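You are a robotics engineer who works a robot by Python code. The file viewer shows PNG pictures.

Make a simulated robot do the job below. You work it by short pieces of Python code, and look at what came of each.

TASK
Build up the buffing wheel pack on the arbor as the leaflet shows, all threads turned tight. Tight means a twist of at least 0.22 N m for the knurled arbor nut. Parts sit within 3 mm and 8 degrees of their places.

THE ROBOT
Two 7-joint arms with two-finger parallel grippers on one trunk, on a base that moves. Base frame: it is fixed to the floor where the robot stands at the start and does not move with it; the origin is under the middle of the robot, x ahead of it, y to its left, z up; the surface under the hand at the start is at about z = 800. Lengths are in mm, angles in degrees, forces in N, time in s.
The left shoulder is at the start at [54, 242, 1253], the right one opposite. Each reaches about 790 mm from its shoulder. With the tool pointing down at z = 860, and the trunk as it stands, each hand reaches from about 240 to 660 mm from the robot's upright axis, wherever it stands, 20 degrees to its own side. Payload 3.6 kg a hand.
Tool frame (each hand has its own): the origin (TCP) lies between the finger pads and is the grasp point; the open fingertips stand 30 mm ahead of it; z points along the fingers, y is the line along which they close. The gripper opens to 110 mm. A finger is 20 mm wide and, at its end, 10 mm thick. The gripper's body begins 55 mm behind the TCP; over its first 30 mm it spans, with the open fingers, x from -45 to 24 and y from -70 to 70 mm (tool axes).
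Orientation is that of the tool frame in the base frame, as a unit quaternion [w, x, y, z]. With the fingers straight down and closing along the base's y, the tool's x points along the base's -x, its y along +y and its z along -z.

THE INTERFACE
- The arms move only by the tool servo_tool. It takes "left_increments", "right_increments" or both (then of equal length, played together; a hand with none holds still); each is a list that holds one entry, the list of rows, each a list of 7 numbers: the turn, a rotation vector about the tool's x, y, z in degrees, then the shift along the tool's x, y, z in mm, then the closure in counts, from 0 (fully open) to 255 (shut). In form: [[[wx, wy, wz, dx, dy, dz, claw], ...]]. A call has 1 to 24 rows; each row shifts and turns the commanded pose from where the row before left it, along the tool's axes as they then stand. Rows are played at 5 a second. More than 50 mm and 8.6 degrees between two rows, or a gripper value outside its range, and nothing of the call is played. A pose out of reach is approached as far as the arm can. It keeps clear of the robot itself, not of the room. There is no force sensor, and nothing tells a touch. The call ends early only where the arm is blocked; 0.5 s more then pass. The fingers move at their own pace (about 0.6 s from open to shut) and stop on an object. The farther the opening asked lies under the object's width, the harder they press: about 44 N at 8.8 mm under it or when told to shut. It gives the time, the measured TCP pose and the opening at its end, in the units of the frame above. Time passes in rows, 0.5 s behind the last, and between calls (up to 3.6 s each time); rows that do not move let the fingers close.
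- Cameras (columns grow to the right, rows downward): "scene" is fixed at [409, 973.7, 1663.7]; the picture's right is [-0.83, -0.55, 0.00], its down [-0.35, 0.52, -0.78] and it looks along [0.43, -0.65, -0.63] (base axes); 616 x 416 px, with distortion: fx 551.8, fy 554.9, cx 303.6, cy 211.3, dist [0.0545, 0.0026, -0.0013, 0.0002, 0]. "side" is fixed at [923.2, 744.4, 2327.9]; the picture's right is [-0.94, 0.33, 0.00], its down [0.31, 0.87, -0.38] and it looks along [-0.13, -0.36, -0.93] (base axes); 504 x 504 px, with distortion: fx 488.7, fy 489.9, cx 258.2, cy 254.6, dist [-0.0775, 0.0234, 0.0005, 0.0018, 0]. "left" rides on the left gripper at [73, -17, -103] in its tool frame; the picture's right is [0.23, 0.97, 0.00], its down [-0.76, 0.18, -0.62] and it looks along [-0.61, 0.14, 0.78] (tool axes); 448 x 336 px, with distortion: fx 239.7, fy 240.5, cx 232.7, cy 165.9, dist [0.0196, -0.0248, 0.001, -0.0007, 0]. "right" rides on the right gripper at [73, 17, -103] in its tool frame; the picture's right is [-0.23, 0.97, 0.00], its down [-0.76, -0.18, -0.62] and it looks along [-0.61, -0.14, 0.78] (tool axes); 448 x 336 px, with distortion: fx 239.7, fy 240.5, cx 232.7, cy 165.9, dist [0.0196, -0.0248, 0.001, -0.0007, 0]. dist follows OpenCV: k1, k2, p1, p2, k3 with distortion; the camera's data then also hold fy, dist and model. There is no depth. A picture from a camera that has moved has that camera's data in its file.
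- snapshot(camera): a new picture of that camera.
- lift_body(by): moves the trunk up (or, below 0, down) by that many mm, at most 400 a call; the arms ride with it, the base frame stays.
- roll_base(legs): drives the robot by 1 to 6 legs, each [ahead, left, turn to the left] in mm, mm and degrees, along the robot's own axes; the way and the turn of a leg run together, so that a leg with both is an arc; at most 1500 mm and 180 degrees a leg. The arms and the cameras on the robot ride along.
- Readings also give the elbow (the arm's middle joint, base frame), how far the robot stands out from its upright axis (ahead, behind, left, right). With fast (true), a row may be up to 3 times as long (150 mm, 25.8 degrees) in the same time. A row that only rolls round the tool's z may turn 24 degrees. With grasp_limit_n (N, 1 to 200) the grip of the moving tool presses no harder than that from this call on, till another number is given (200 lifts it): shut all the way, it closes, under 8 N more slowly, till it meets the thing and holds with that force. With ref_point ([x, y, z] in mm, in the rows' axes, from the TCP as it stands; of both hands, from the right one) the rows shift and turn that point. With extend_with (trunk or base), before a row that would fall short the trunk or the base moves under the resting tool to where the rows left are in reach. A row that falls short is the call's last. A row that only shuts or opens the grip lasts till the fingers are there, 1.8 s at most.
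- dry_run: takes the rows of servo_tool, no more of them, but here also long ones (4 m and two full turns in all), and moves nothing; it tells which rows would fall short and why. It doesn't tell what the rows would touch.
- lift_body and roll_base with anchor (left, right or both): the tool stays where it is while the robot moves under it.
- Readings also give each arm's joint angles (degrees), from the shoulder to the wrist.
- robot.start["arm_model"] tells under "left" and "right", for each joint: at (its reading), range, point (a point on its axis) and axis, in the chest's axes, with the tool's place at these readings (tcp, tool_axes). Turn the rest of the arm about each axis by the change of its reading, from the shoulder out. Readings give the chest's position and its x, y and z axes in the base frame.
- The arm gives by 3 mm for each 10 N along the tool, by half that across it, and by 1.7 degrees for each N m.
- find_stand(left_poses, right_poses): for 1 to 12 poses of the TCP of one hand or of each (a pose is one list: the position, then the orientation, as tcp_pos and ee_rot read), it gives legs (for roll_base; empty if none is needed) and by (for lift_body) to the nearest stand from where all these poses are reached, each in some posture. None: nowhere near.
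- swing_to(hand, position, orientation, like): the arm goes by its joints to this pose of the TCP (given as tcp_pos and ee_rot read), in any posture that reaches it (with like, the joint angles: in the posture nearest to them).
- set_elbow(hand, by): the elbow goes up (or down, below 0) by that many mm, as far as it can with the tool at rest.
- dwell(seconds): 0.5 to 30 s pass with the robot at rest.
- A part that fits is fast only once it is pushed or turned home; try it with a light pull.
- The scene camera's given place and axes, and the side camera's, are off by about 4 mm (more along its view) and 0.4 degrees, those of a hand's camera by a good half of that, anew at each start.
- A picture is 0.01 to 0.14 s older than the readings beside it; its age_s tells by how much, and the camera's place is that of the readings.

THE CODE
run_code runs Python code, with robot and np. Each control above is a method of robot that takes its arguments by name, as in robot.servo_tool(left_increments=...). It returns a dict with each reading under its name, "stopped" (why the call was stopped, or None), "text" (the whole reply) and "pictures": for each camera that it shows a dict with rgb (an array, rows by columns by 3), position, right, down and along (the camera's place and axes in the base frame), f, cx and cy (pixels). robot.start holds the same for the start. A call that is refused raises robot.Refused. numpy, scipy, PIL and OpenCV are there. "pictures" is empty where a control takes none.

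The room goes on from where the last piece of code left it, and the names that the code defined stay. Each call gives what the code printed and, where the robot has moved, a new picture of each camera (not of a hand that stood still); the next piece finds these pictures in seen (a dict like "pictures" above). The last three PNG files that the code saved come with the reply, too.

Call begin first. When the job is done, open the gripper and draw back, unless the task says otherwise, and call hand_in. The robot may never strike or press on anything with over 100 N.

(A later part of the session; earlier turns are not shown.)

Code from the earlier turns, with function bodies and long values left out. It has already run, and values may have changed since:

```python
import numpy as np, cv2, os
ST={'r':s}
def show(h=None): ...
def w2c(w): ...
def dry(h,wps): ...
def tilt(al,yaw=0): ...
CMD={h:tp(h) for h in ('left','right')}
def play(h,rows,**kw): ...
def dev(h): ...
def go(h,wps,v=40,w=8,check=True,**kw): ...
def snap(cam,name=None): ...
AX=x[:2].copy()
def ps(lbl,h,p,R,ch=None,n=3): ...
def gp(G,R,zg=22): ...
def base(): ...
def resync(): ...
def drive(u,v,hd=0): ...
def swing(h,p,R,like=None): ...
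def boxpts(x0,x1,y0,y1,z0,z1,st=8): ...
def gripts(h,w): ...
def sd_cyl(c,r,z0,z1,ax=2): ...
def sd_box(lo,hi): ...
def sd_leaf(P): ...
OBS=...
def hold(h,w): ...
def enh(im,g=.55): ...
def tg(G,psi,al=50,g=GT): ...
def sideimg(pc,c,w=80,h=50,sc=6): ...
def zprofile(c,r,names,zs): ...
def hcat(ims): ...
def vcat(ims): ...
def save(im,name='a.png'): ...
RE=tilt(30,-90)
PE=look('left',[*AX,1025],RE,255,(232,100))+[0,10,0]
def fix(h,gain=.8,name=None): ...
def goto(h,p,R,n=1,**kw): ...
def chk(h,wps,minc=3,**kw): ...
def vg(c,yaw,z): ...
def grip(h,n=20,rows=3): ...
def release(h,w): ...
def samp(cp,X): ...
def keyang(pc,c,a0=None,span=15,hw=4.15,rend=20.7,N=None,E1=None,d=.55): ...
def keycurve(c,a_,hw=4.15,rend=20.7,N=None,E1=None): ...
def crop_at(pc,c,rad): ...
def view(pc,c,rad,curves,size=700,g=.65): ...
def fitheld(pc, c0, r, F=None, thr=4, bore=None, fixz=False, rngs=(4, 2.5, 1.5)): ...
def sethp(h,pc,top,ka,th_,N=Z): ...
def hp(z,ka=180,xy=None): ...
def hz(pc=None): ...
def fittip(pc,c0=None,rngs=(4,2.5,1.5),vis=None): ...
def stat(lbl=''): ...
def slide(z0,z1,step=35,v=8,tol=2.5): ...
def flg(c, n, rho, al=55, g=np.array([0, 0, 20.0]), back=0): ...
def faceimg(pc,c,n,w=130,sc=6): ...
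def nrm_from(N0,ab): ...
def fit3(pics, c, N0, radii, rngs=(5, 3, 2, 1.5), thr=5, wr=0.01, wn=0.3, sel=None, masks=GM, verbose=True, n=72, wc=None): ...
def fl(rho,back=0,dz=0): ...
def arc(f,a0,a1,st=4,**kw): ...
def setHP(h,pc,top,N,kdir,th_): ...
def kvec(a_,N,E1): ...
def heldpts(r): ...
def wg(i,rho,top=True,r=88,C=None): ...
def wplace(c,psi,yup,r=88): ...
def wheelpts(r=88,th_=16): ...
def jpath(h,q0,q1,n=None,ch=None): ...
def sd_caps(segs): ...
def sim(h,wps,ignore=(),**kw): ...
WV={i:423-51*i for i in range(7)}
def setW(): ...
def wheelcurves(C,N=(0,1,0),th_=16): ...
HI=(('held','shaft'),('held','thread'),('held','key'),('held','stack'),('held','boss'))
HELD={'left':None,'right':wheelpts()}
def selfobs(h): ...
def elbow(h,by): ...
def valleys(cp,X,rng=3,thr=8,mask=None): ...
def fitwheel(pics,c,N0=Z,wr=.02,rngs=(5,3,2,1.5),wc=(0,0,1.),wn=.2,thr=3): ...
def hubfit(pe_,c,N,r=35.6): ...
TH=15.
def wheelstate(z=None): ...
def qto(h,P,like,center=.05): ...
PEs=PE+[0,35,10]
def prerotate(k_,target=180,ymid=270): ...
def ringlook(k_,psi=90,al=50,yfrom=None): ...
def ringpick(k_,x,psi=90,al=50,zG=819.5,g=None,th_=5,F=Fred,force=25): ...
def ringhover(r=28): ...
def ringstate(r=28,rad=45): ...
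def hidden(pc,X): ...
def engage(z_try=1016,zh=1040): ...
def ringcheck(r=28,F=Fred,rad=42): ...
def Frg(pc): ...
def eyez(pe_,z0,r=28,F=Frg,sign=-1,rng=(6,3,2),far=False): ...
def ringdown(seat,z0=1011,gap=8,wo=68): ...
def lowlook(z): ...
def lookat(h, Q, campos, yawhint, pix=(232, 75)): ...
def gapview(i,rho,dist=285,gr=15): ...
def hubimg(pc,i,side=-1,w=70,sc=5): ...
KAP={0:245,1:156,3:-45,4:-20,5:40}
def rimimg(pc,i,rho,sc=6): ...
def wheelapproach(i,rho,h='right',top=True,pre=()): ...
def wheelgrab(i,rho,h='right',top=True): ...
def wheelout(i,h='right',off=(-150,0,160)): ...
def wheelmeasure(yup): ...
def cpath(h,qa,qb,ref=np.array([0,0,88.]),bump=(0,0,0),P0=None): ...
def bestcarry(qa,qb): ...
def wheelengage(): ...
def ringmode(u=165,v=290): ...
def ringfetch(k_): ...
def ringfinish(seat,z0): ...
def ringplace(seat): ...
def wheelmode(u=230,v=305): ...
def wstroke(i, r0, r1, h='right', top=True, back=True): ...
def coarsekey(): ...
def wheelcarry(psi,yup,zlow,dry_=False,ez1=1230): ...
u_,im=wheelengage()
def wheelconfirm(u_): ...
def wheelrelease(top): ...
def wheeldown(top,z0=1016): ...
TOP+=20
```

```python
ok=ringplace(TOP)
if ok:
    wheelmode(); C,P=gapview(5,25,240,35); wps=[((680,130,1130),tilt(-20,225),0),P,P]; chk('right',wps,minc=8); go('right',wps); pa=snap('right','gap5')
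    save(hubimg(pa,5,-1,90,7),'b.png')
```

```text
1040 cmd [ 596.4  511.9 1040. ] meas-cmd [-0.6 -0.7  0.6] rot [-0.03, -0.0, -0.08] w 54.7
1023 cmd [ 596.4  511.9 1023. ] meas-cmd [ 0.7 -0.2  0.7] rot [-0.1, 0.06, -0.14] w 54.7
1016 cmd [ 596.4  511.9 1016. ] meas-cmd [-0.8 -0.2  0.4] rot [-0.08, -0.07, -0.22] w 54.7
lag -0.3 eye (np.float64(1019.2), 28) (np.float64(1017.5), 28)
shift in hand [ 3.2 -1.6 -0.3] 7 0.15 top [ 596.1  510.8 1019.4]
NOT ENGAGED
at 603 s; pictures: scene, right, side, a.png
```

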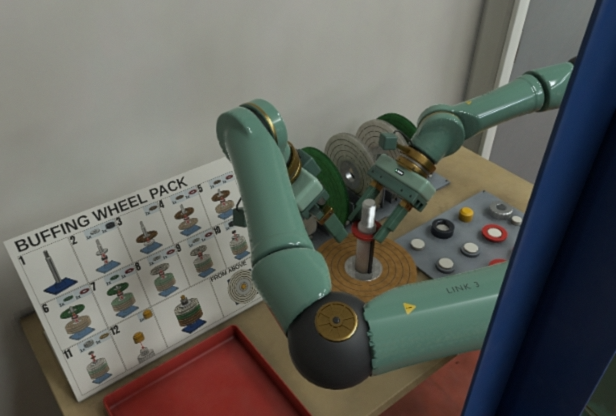

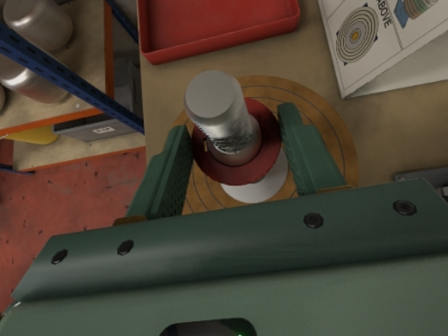

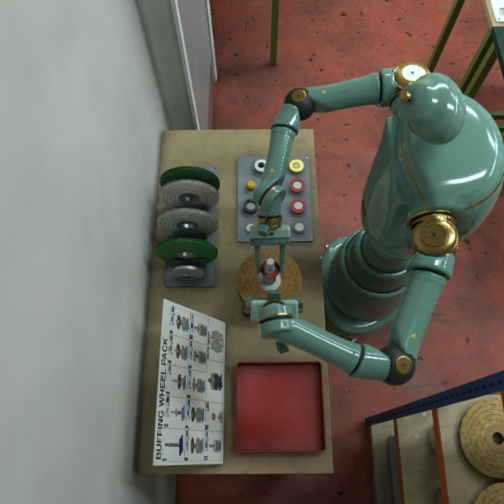

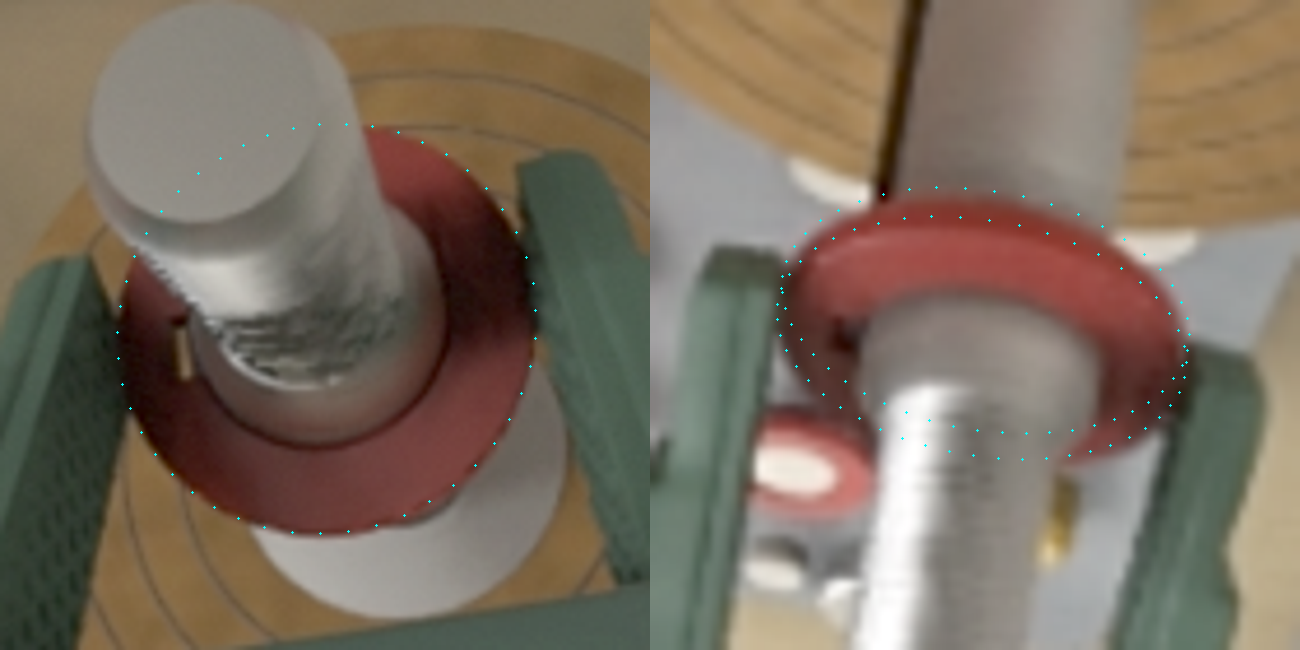

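```python
for z in (1011.5,1009.5,1007):
    go('right',[hp(z)]*2,v=1); pc,d=stat(str(z)); zz=eyez(snap('left'),z+3); print(zz)
    if zz[0]-z>5.5: break
save(ringcheck()[0])
```

```text
1011.5 cmd [ 596.4  511.9 1011.5] meas-cmd [-0.6 -0.6  0.4] rot [-0.07, 0.04, -0.17] w 54.7
(np.float64(1014.4), 28)
1009.5 cmd [ 596.4  511.9 1009.5] meas-cmd [-0.9 -0.9  0.5] rot [-0.09, 0.06, -0.11] w 54.7
(np.float64(1012.4), 28)
1007 cmd [ 596.4  511.9 1007. ] meas-cmd [-0.  -0.9  1.1] rot [-0.11, 0.03, -0.16] w 54.7
(np.float64(1010.8), 28)
shift in hand [ 0.3  0.1 -0. ] 5 0.06 top [ 596.3  511.  1012.8]
at 605 s; pictures: scene, right, side, a.png
```

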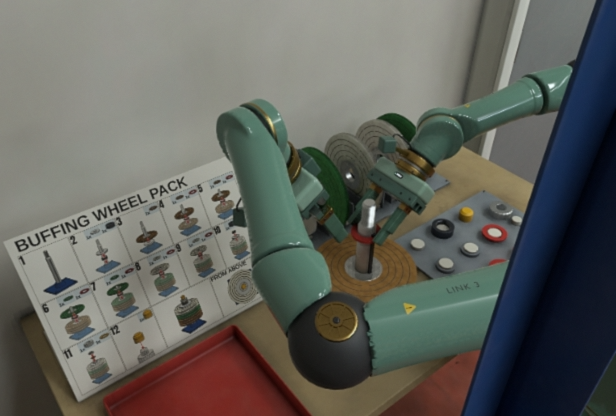

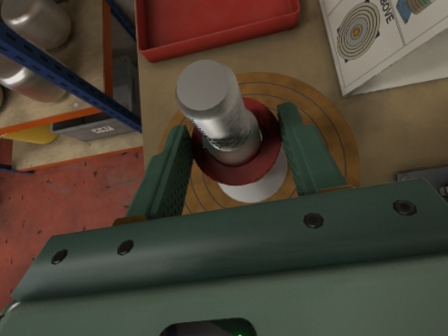

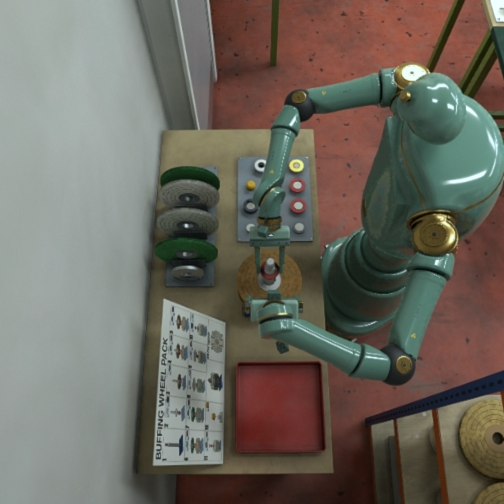

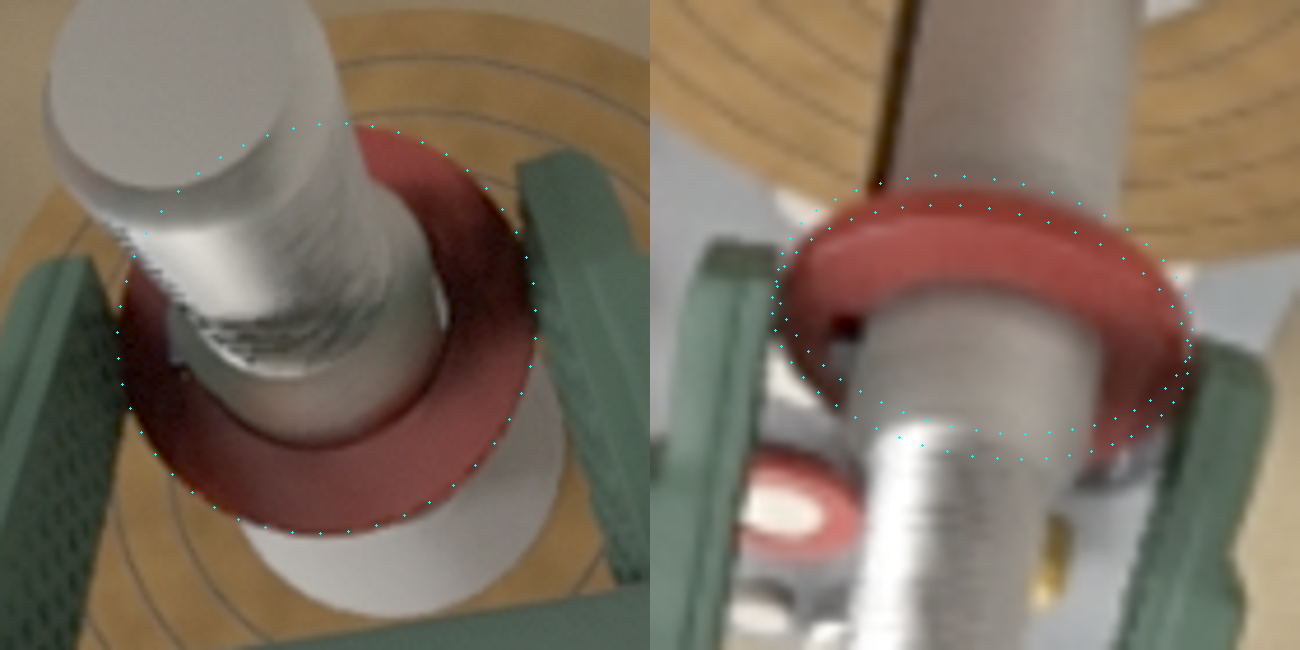

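```python
def ringplace(seat):
    lag=engage(); zs=[eyez(snap('left'),1018)[0]]
    for z in (1013.5,1011,1008.5):
        go('right',[hp(z)]*2,v=1); zs.append(eyez(snap('left'),z+2)[0])
        if zs[-2]-zs[-1]<1.2: save(ringcheck()[0]); print('NOT FOLLOWING',zs); return False
    print('lag',round(lag,1),'eye',zs); save(ringfinish(seat,1008.5)); return True
i0=ringfinish(TOP,1007)
wheelmode(); C,P=gapview(5,25,240,35); wps=[((680,130,1130),tilt(-20,225),0),P,P]; chk('right',wps,minc=8); go('right',wps); pa=snap('right','gap5')
save(hcat([i0,hubimg(pa,5,-1,90,7)]))
```

```text
gap 7.2
sim rows 3 err 0.0 margin 20 minJ6 36 q [ 77  -3 -98  68 -87  36 -44] ['fing-stack:2.5@2', 'fing-key:7.7@0', 'fing-shaft:11.3@0', 'fing-thread:15.8@0', 'fing-ring:17.5@2', 'body-thread:21.6@2', 'body-shaft:24.8@1']
972 cmd [596.4 511.9 972. ] meas-cmd [-0.8 -1.1  0.7] rot [0.07, 0.02, -0.12] w 54.7
937 cmd [596.4 511.9 937. ] meas-cmd [-0.  -0.7  0.7] rot [0.04, -0.14, -0.19] w 54.7
932 cmd [596.4 511.9 932.4] meas-cmd [-0.2 -0.8  0.6] rot [-0.05, 0.08, -0.26] w 54.7
open 67.8
sim rows 10 err 0.0 margin 21 minJ6 36 q [ 91  31 -92 102 -84  48 -43] ['fing-stack:6.5@0', 'fing-key:14.3@0', 'fing-shaft:17.9@0', 'fing-ring:22.3@0', 'fing-thread:22.4@0', 'body-thread:23.9@0', 'body-shaft:24.8@0']
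sim rows 4 err 0.0 margin 49 minJ6 101 q [  68   73  -61   93 -100  101   76] []
ring underside (np.float64(926.0), 28)
c [596.28, 511.88, 924.24] tilt deg [0.14, 0.05] r [35.63, 47.75, 60.74, 73.74, 86.66] [76, 76, 78, 77, 77] med 0.1
base [227.9 304.7   0.1] None
sim rows 15 err 0.0 margin 24 minJ6 30 q [  78   66  -91  111 -124   30   46] []
at 621 s; pictures: scene, right, left, side, a.png
```

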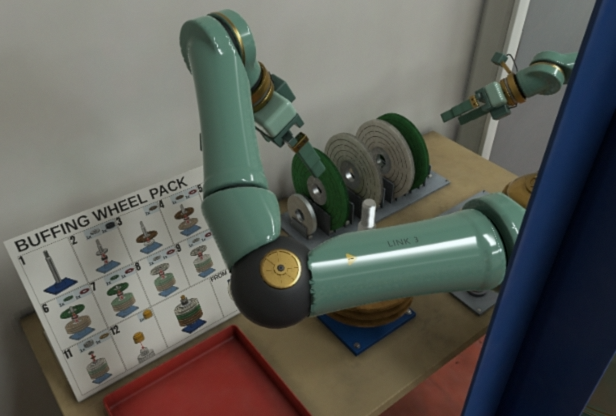

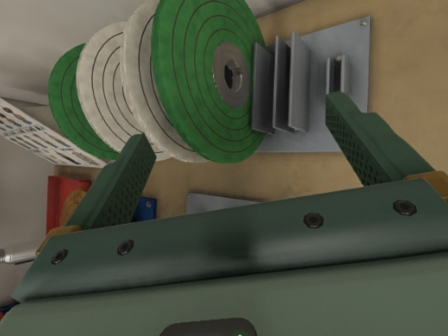

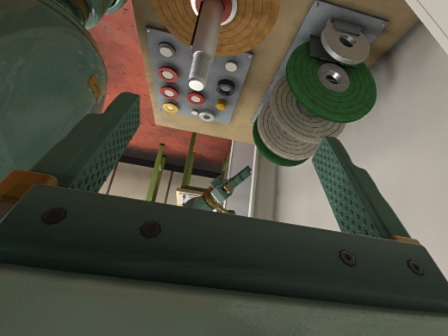

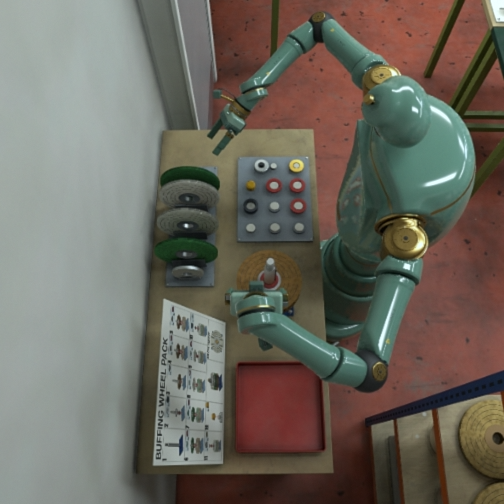

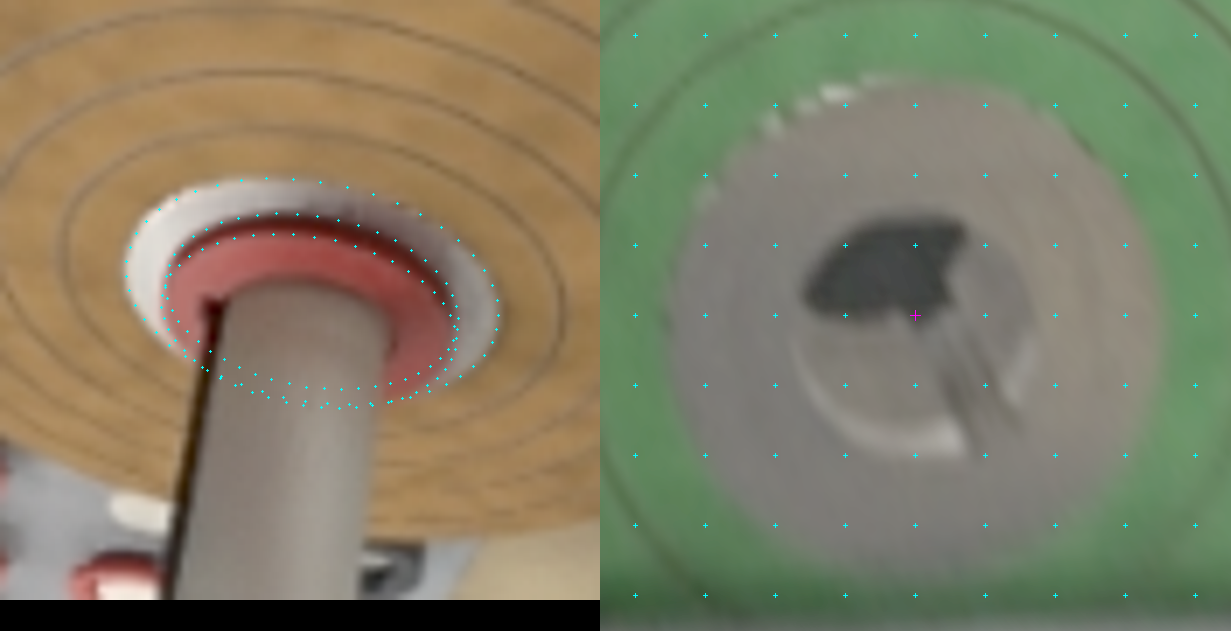

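```python
KAP[5]=35; WV[5]=163.4; setW()
im=wheelapproach(5,6,pre=[((760,120,1100),tilt(-20,190))]); save(im)
sim('right',[wg(5,6),wg(5,20),wg(5,37),wg(5,20),wg(5,6)],ignore=(('fing','W5'),))
dry('right',[wg(5,6),wg(5,20),wg(5,37),wg(5,20),wg(5,6)]);
```

```text
sim rows 11 err 0.0 margin 32 minJ6 41 q [ 102   17 -105   60 -109   92   14] ['fing-W5:24.5@10']
[103.1, 17.7, -107.0, 61.5, -107.4, 90.7, 15.6]
sim rows 13 err 0.0 margin 11 minJ6 68 q [  97   15 -110   55 -105   83   16] ['fing-W4:11.5@2']
every row is in reach
at 625 s; pictures: scene, right, side, a.png
```

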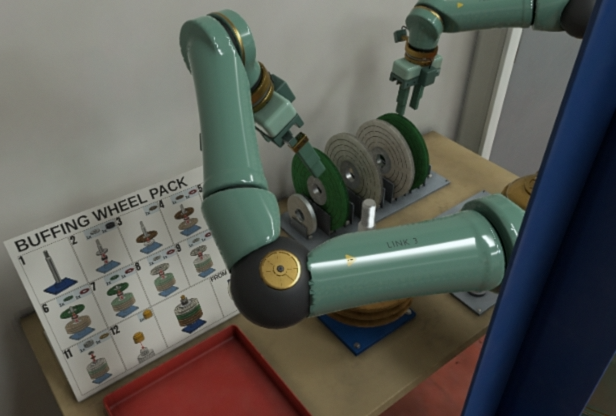

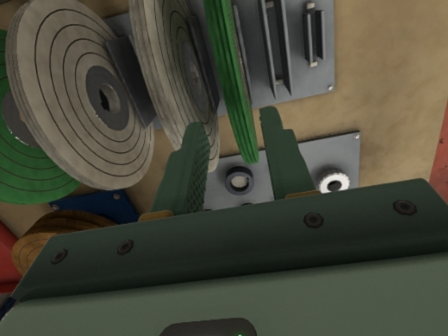

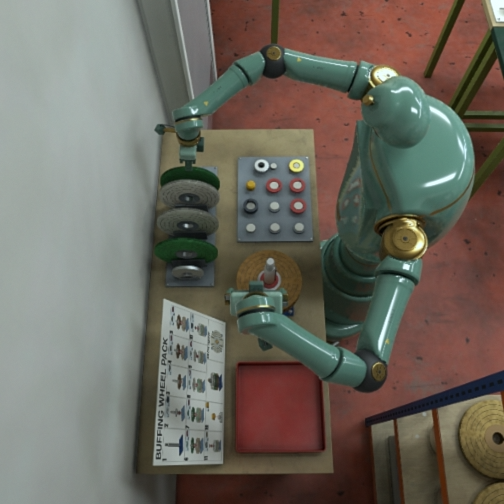

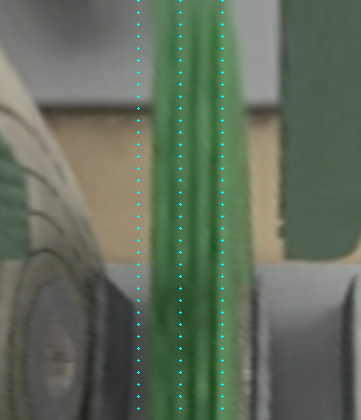

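```python
WV[5]=161.6; setW(); wheelgrab(5,6); wstroke(5,6,37); fix('right',.6); go('right',[wg(5,6)]*2); grip('right',200)
wstroke(5,6,37,back=False); f=lambda r_:wg(5,r_); go('right',arc(f,37,19)+[f(19)]); fix('right',.6); go('right',[f(19)]*2); grip('right',200)
wheelout(5,off=(-150,-20,190)); coarsekey()
```

```text
sim rows 3 err 0.0 margin 38 minJ6 85 q [  95   15 -107   55 -109   85   15] ['fing-W4:13.3@2']
grip width 13.7 dev (array([-0.8,  1.9, -0. ]), [0.27, -0.35, -0.06])
stroke (array([-1.4, -1.3,  1.5]), [0.19, -0.13, -0.08]) 66
grip width 13.7 dev (array([-0.3,  0.5,  0.1]), [-0.06, 0.18, 0.05])
stroke (array([-0.4,  0.1,  1.1]), [0.11, 0.37, -0.07]) 97
grip width 13.6 dev (array([ 0.8,  0.3, -0.4]), [0.14, 0.35, -0.04])
sim rows 11 err 0.0 margin 26 minJ6 72 q [ 126   42 -105  118 -114   95   46] ['fing-W4:25.0@0']
13.6 (array([-0.5, -1.1,  0.9]), [-0.04, 0.07, -0.09])
[ 707.6  140.6 1099.3]
at 649 s; pictures: scene, right, side, a.png
```

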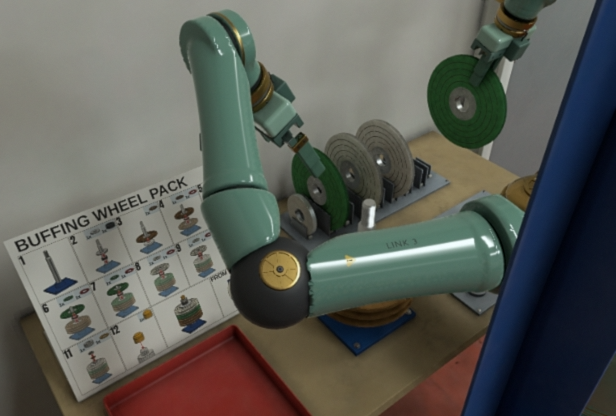

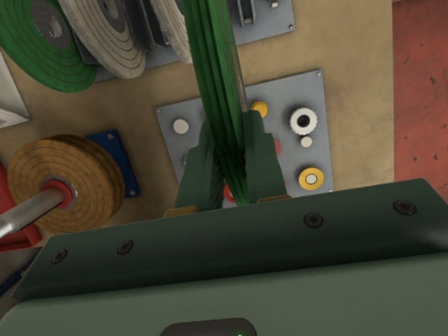

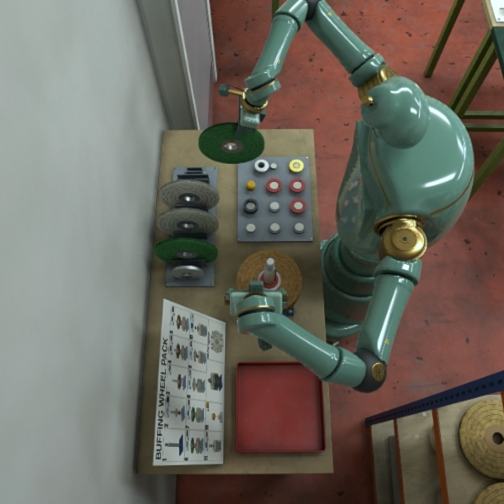

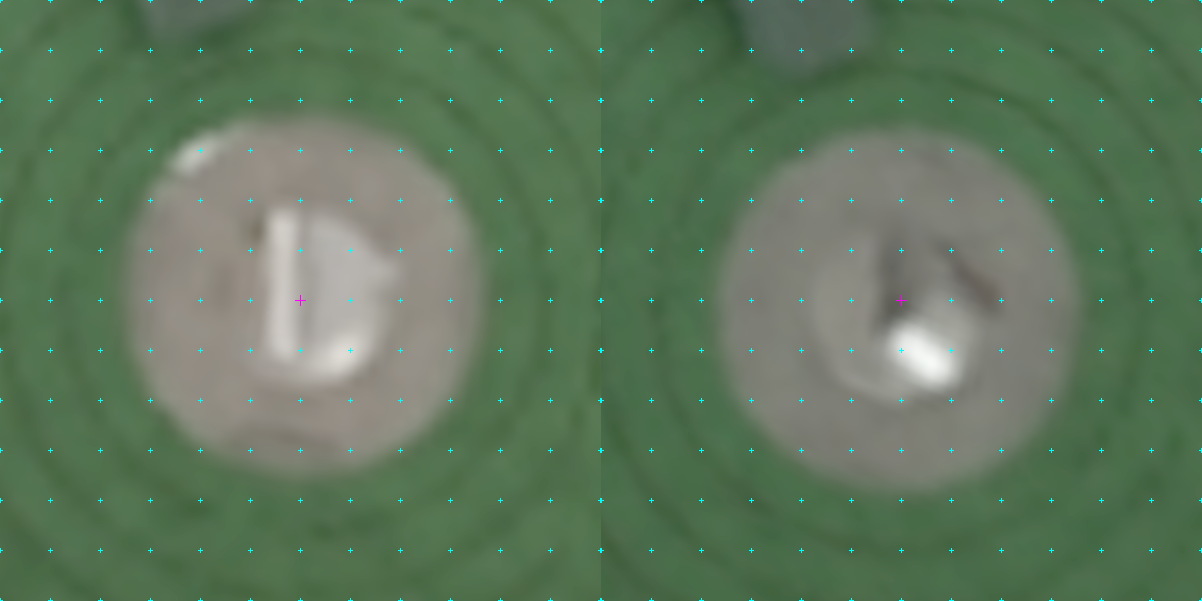

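```python
wheelcarry(100,1,952); save(wheelmeasure(1))
```

```text
bump (0, -120, 30)
sim rows 27 err 0.0 margin 24 minJ6 43 q [ 83  44 -97 107  -7  43 148] []
sim rows 13 err 0.0 margin 30 minJ6 30 q [  70   14 -113   79   16   45  112] ['fing-stack:6.0@12']
sim rows 9 err 0.0 margin 31 minJ6 44 q [  87   43 -103  105   -1   44  141] []
sim rows 7 err 0.0 margin 33 minJ6 27 q [  83   23 -103  101   16   28  132] ['held-thread:15.9@6']
right T [ 611.5  424.6 1097.9] x [-0.985, -0.173, -0.002] z [-0.173, 0.985, -0.001] w 13.6 J [81.3, 23.1, -100.8, 100.7, 10.5, 26.6, 137.4] elb [ 571.8  -31.1 1173.3]
base [227.7 304.7] -19.2 chest [ 264.9  304.7 1254.5] t 660.0 stopped None
sim rows 9 err 0.0 margin 20 minJ6 130 q [ 103   51  -77  124 -121  130  118] []
c [596.45, 512.88, 1106.83] tilt deg [-0.17, 0.13] r [35.35, 47.75, 60.7, 73.6, 86.6] [90, 90, 82, 61, 51] med 0.1
vs model [-0.4  1.4  1.1]
[-0.3  0.1  0.6] (-180.20000000000005, 80.21725168296258, (-180.80000000000004, -179.80000000000007))
at 662 s; pictures: scene, right, left, side, a.png
```

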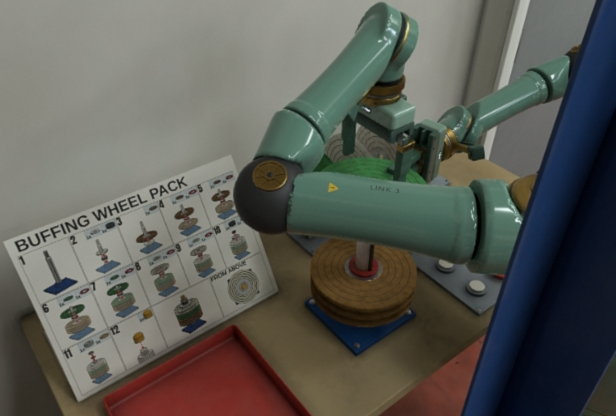

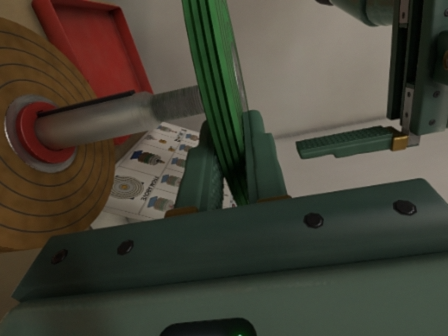

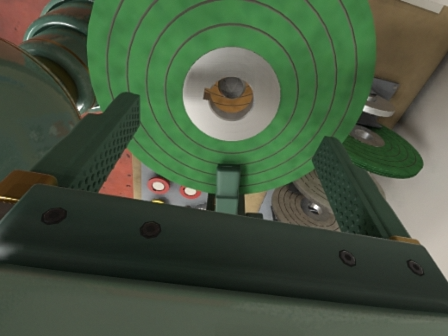

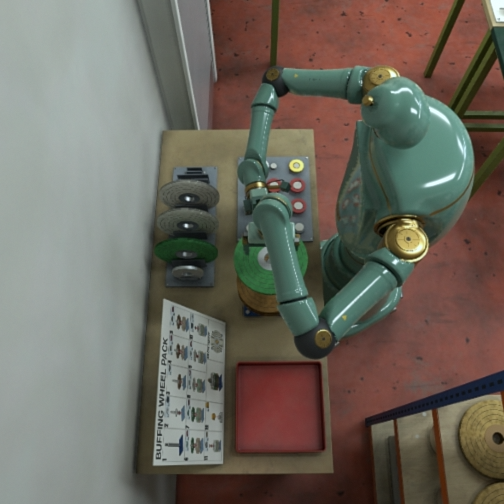

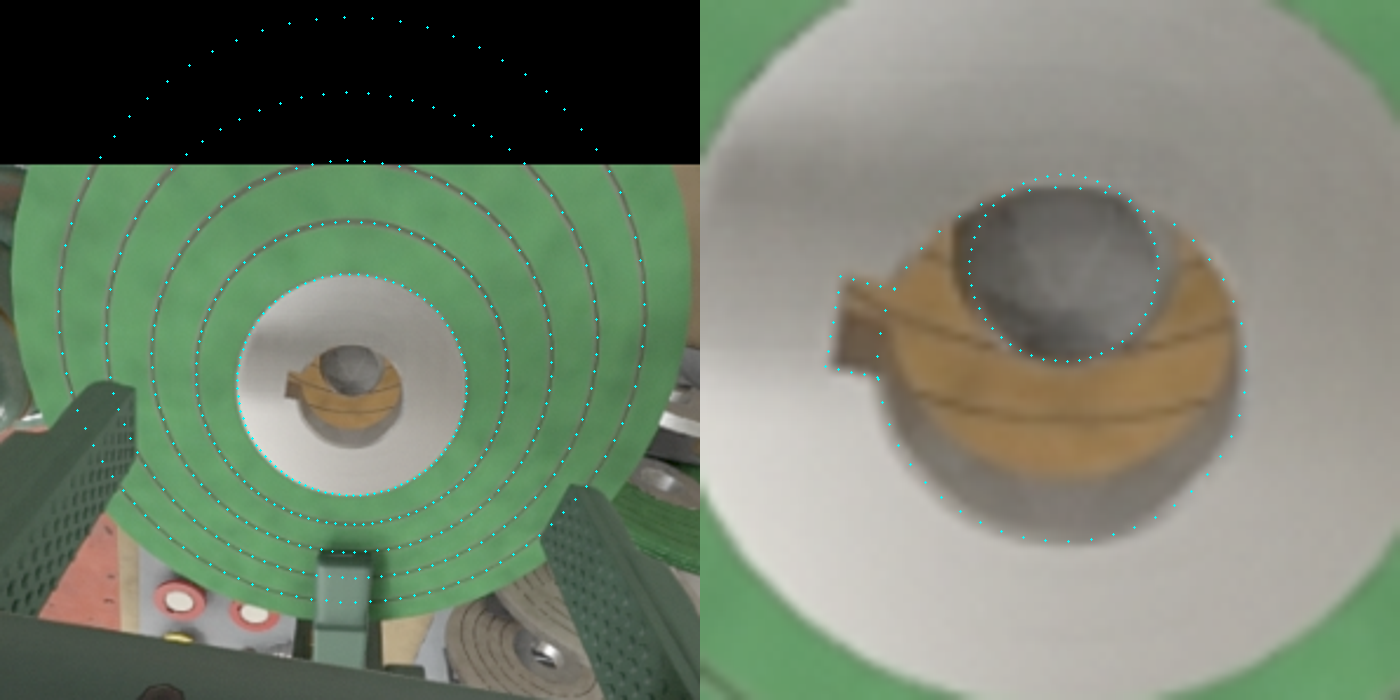

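```python
u_,im=wheelengage(); save(im)
if wheelconfirm(u_): c=wheeldown(TOP,1013.5); TOP+=20
print(TOP)
```

```text
1040 cmd [ 596.4  511.9 1040. ] meas-cmd [ 0.2  1.1 -1.2] rot [0.11, 0.11, 0.31] w 13.6
1023 cmd [ 596.4  511.9 1023. ] meas-cmd [0.4 0.4 0.4] rot [-0.01, 0.11, -0.3] w 13.6
1016 cmd [ 596.4  511.9 1016. ] meas-cmd [1.2 0.3 0.7] rot [0.15, 0.13, -0.44] w 13.6
c [596.62, 511.3, 1031.47] tilt deg [-0.11, -0.09] r [35.39, 47.75, 60.7, 73.6, 86.6] [90, 90, 75, 64, 61] med 0.08
lag 0.3 underside 1017.1
 cmd [ 596.4  511.9 1013.5] meas-cmd [1.1 0.1 0.7] rot [-0.14, 0.11, -0.26] w 13.6
c [596.58, 511.33, 1029.78] tilt deg [-0.15, 0.07] r [35.36, 47.75, 60.7, 73.6, 86.6] [90, 90, 76, 63, 61] med 0.08
moved 1.7 underside 1015.4
sim rows 3 err 0.0 margin 39 minJ6 37 q [  65   16 -105   79    2   43  122] ['fing-stack:5.9@2']
1006 cmd [ 596.4  511.9 1006.5] meas-cmd [0.4 0.5 1.1] rot [0.1, 0.21, -0.29] w 13.6
972 cmd [596.4 511.9 971.5] meas-cmd [0.2 0.6 1.5] rot [0.1, 0.08, -0.48] w 13.6
945 cmd [596.4 511.9 944.7] meas-cmd [0.7 1.1 2.1] rot [0.2, 0.11, -0.52] w 13.6
open 20.3 (array([-0.4, -2.5, -1.9]), [-0.82, -0.37, -0.08])
(array([-0.4, -1.3,  1.2]), [-0.02, -0.25, 0.0])
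sim rows 4 err 0.0 margin 42 minJ6 41 q [  77   31 -105   97    4   41  129] ['fing-stack:20.1@0']
c [596.13, 511.71, 943.91] tilt deg [-0.14, -0.12] r [35.56, 47.93, 60.94, 73.94, 86.86] [85, 72, 63, 64, 61, 75, 69, 72, 76, 60] med 0.21
945.2
at 679 s; pictures: scene, right, side, a.png
```

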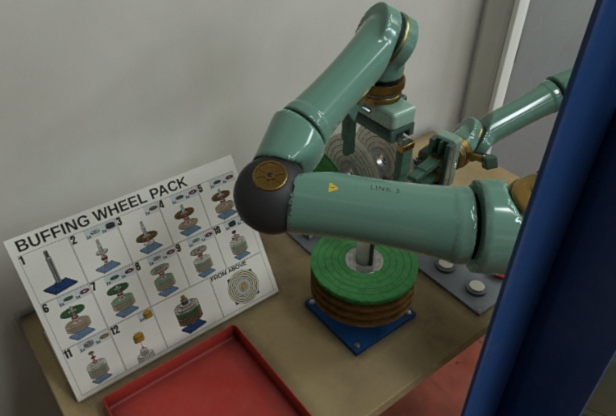

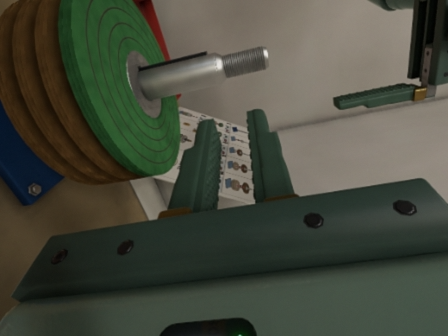

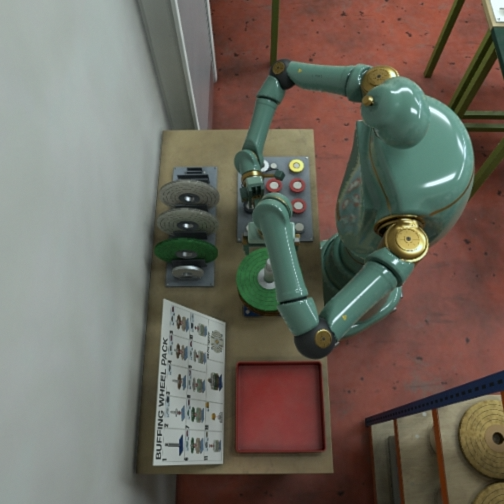

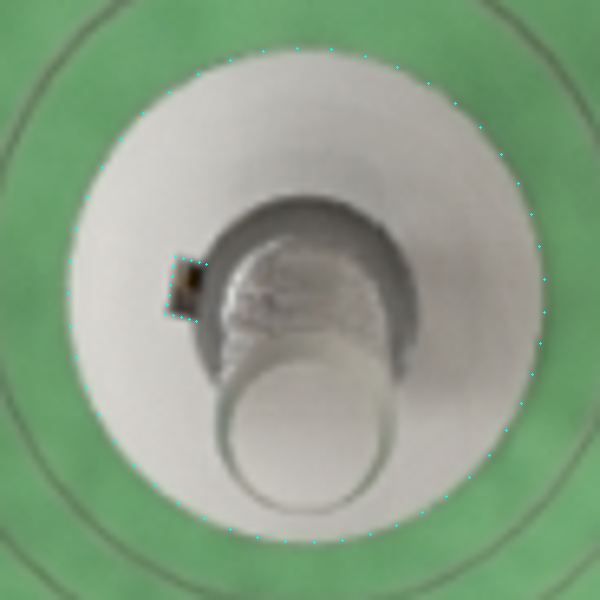

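```python
ringmode(150,290); ringfetch('r4'); os.replace('a.png','b.png'); ok=ringplace(TOP)
```

```text
sim rows 3 err 0.0 margin 39 minJ6 41 q [  85   42 -108  105    3   44  133] []
sim rows 36 err 0.0 margin 17 minJ6 45 q [ 77  60 -79 127 -89  55 -48] []
[82.3, 61.2, -83.7, 127.8, -86.8, 52.7, -48.1]
base [150.1 289.6   0. ] None
sim rows 4 err 0.0 margin 43 minJ6 111 q [  79   72  -61   97 -102  111   81] []
sim rows 20 err 0.0 margin 15 minJ6 57 q [  84   22 -121  110 -135   72  -30] ['fing-plate:3.8@13', 'fing-table:7.8@13']
grip width 55.5 dev (array([-0.9,  0.1, -0.4]), [0.09, -0.24, 0.04])
(array([-1. ,  0.6,  0.2]), [0.1, -0.31, -0.06])
open 68.4
sim rows 12 err 0.0 margin 22 minJ6 29 q [ 59  54 -98 112 -89  29 -64] ['fing-r4:24.3@11']
[488.78, 201.96, 821.93, 27.91] 1 34 0.15
ring off [-0.7 -0.1] key (179.59999999999994, 41.42008966659275, (178.79999999999995, 179.99999999999994))
sim rows 2 err 0.0 margin 36 minJ6 26 q [ 56  51 -99 106 -83  26 -72] ['fing-plate:3.0@1', 'fing-table:7.0@1', 'body-r6:17.0@1']
grip width 54.9 dev (array([-0.1, -1.1, -0.1]), [0.48, -0.01, -0.16])
in hand [-0.1  0.8 -0. ] 79 0.15 (179.99999999999994, 23.714334916584072, (179.19999999999996, 180.99999999999994)) 54.9
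sim rows 23 err 0.0 margin 9 minJ6 34 q [ 91   1 -88  81 -95  49 -28] ['held-thread:10.1@22', 'fing-thread:16.4@22']
model top [ 596.8  511.7 1092.3]
c [596.54, 512.0, 1092.73] N [-0.031, 0.034, 0.999] r [28.0] [30, 26] med 0.1
tilt [-1.8  2. ] underside 1088.1
1040 cmd [ 596.4  511.9 1040. ] meas-cmd [-0.2 -0.7  1. ] rot [0.03, -0.1, -0.09] w 54.9
1023 cmd [ 596.4  511.9 1023. ] meas-cmd [-0.7 -0.5  0.8] rot [0.0, -0.14, -0.06] w 54.9
1016 cmd [ 596.4  511.9 1016. ] meas-cmd [-0.9 -1.2  1.4] rot [0.24, 0.34, -0.01] w 54.9
lag 0.6 eye [np.float64(1017.3), np.float64(1014.3), np.float64(1012.5), np.float64(1009.8)]
gap 8.4
sim rows 3 err 0.0 margin 22 minJ6 37 q [ 77  -1 -95  73 -95  37 -36] ['fing-stack:2.5@2', 'fing-key:7.8@0', 'fing-shaft:11.3@0', 'fing-thread:15.8@0', 'fing-ring:17.5@2']
974 cmd [596.4 511.9 973.5] meas-cmd [-0.3 -0.6  1. ] rot [0.3, 0.3, 0.08] w 54.9
954 cmd [596.4 511.9 953.6] meas-cmd [-0.6 -1.2  0.5] rot [0.28, 0.32, 0.08] w 54.9
open 67.8
sim rows 10 err 0.0 margin 22 minJ6 37 q [ 91  32 -88 105 -88  50 -38] ['fing-stack:6.5@0', 'fing-key:14.4@0', 'fing-shaft:17.9@0', 'fing-ring:22.4@0', 'fing-thread:22.4@0']
sim rows 4 err 0.0 margin 50 minJ6 104 q [  71   74  -62   94 -100  104   76] []
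ring underside (np.float64(945.6), 28)
c [596.07, 511.88, 943.76] tilt deg [0.13, -0.08] r [35.62, 47.83, 60.73, 73.68, 86.66] [76, 74, 77, 78, 74] med 0.1
at 731 s; pictures: scene, right, left, side, b.png, a.png
```

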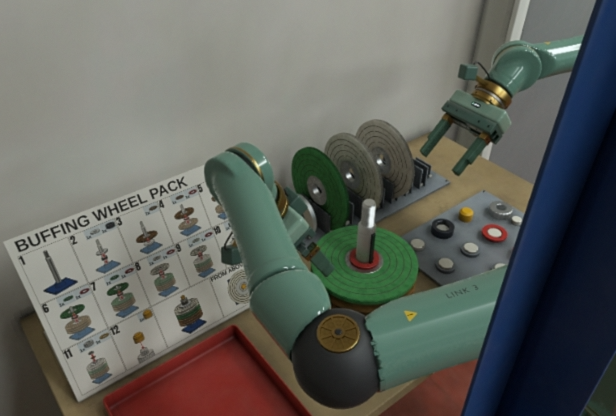

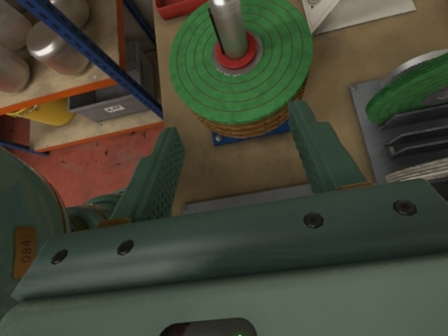

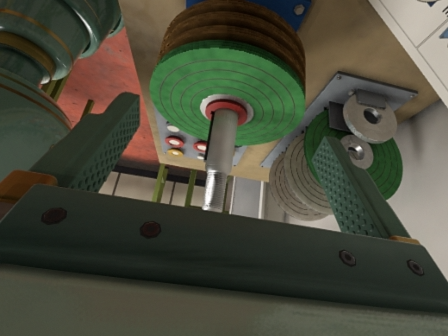

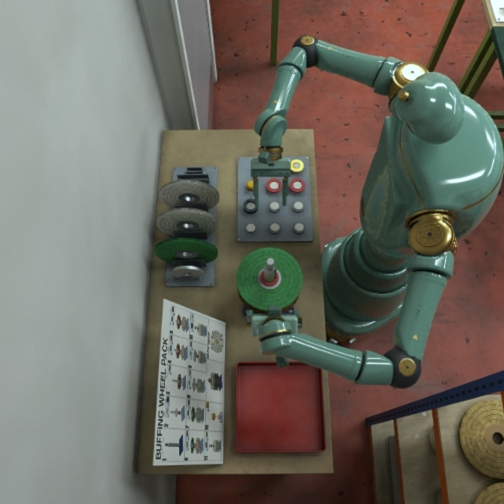

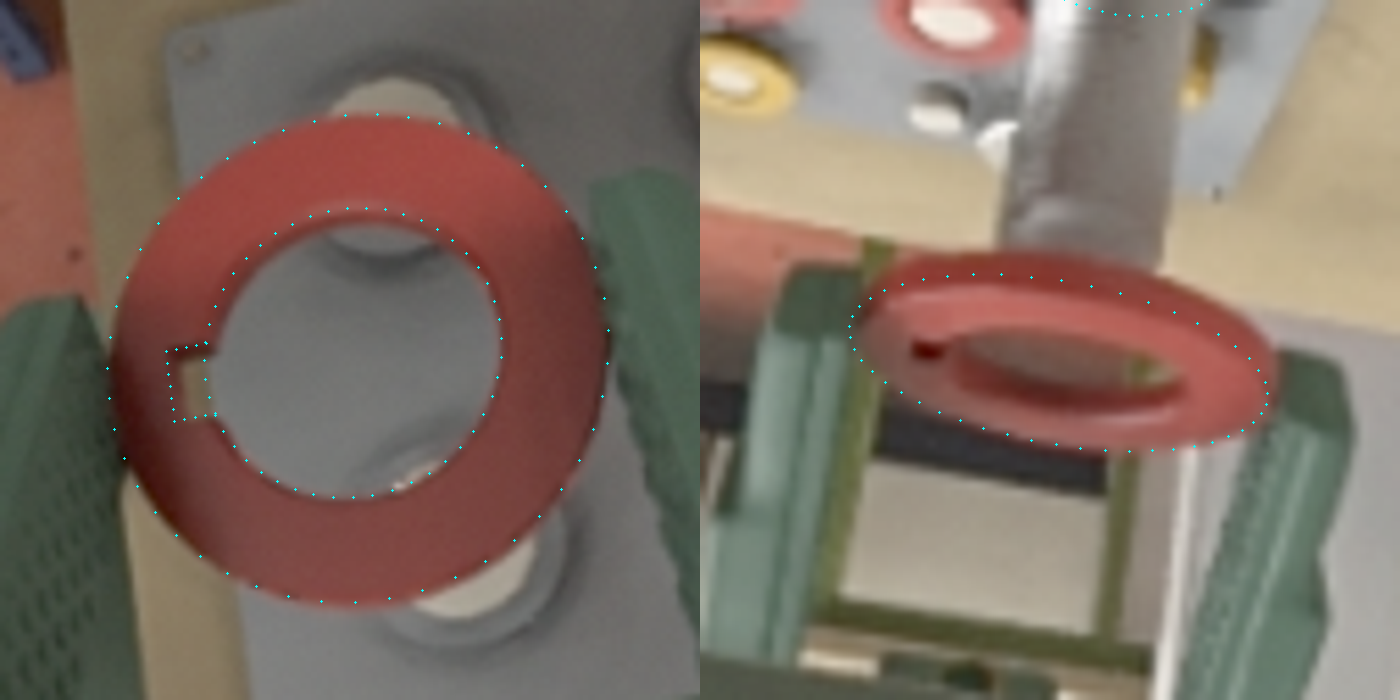

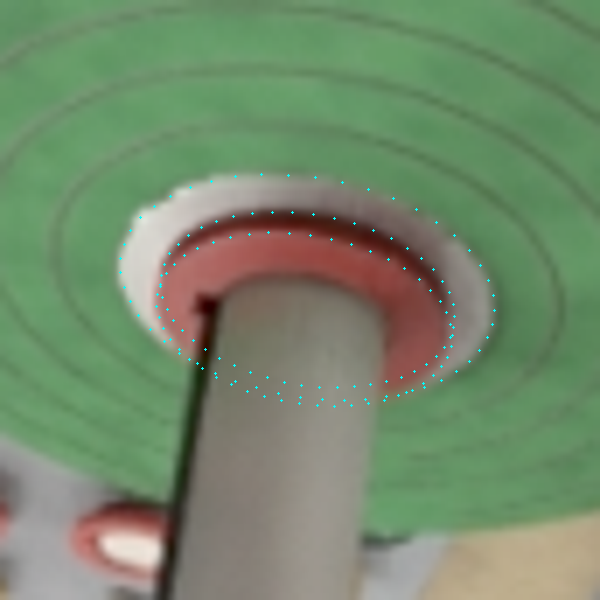

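```python
pe_=snap('left'); im0=hubimg(pe_,0,1,90,5)
WV.update({0:411.7,2:312,4:212}); setW(); OBS['F0']=sd_cyl([858,858],50,458,472,ax=1)
go('left',[(PEs+[0,25,0],RE),(PE+[-60,20,110],RE)]); p,R=CMD['right']; go('right',[tg([580,200,1100],90)]); drive(230,352); show('left')
im=wheelapproach(0,19,pre=[((690,260,1140),tilt(-20,225),0)]); save(hcat([im,im0]))
sim('right',[wg(0,19),wg(0,30),wg(0,42),wg(0,30),wg(0,19)],ignore=(('fing','W0'),))
dry('right',[wg(0,19),wg(0,30),wg(0,42),wg(0,30),wg(0,19)]);
```

```text
base [235.3 349.5   0.2] None
left T [ 608.5  690.4 1235.9] x [-0.001, 0.864, -0.503] z [0.001, -0.503, -0.864] w 110.1 J [86.4, 76.6, -51.3, 107.0, -101.3, 126.0, 86.3] elb [ 379.9  890.1 1255.8]
base [235.3 349.5] -19.1 chest [ 265.   352.4 1254.4] t 736.4 stopped None
sim rows 17 err 0.0 margin 17 minJ6 58 q [ 101   -6 -105   59 -119   85   43] ['fing-W0:24.5@16']
[100.4, -5.6, -103.2, 59.3, -121.9, 86.6, 42.4]
sim rows 11 err 0.0 margin 12 minJ6 72 q [  94  -11 -109   46 -116   77   40] []
every row is in reach
at 741 s; pictures: scene, right, left, side, a.png
```

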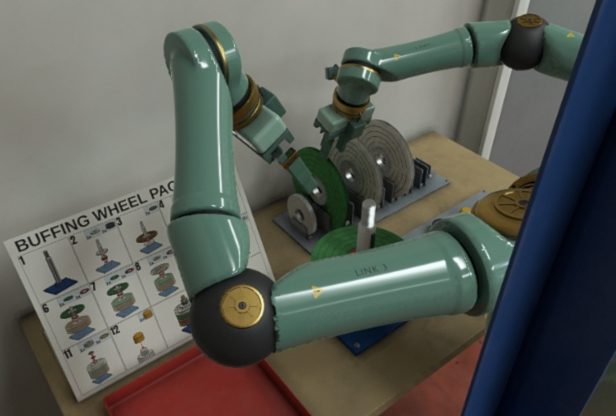

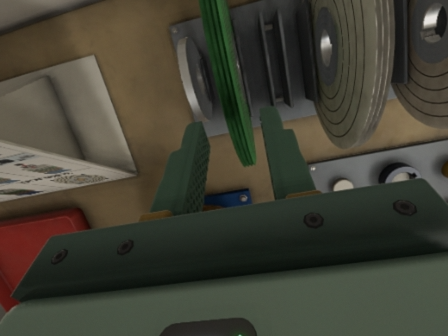

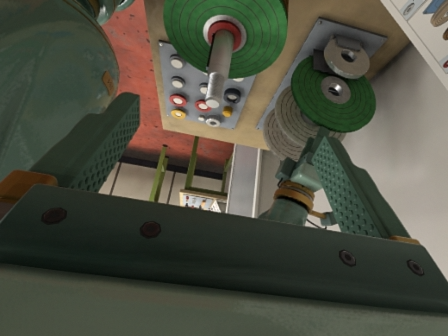

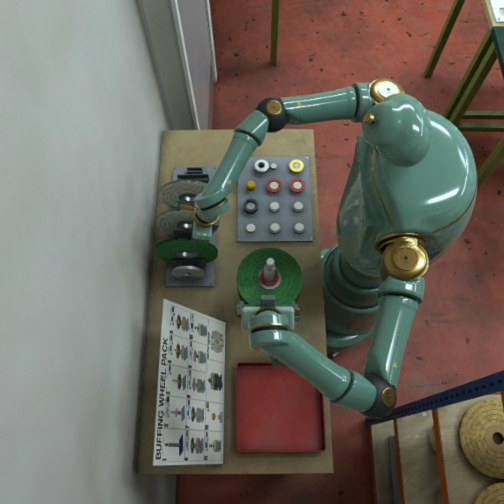

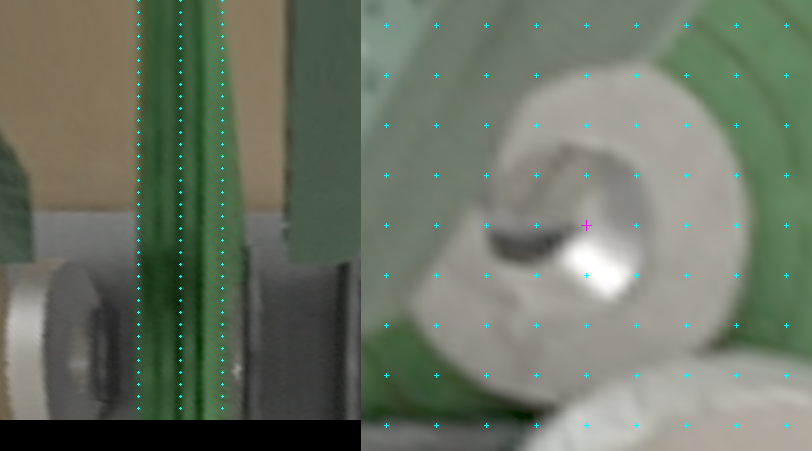

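```python
def turnwheel(i,r0,r1,n,rf):
    f=lambda r_:wg(i,r_); wheelgrab(i,r0)
    for k_ in range(n):
        wstroke(i,r0,r1,back=False); rn=r0 if k_<n-1 else rf
        go('right',arc(f,r1,rn)+[f(rn)]); fix('right',.6); go('right',[f(rn)]*2); w=grip('right',200); assert 12<w<16.5
turnwheel(0,19,42,3,35)
wheelout(0,off=(-90,0,200)); p,R=CMD['right']; wps=[(p+[-40,-110,10],R)]; chk('right',wps,held=wheelpts(),minc=8); go('right',wps,v=25); coarsekey()
```

```text
sim rows 3 err 0.0 margin 13 minJ6 80 q [  92  -10 -105   46 -121   80   39] []
grip width 13.9 dev (array([-1.2,  1.1,  0.9]), [-0.02, -0.04, -0.09])
stroke (array([0. , 1.1, 1.2]), [0.15, -0.07, -0.01]) 268
grip width 13.8 dev (array([0.6, 0.5, 0.2]), [0.02, -0.38, 0.03])
stroke (array([ 0.2, -1.5,  1.6]), [0.4, 0.13, 0.23]) 291
grip width 13.8 dev (array([ 0.8,  0.6, -0.9]), [0.0, -0.15, -0.08])
stroke (array([ 0.2, -0.4, -0.6]), [0.06, -0.19, -0.05]) 314
grip width 13.6 dev (array([0.3, 0. , 0.1]), [0.03, -0.06, 0.11])
sim rows 10 err 0.0 margin 18 minJ6 74 q [ 125    1 -105   95 -123   90   69] []
13.6 (array([-1.2, -0.1, -0.1]), [-0.11, 0.28, -0.03])
sim rows 5 err 0.0 margin 25 minJ6 92 q [ 129   22 -105  119 -127   92   71] []
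[ 726.7  300.3 1116.4]
at 770 s; pictures: scene, right, side, a.png
```

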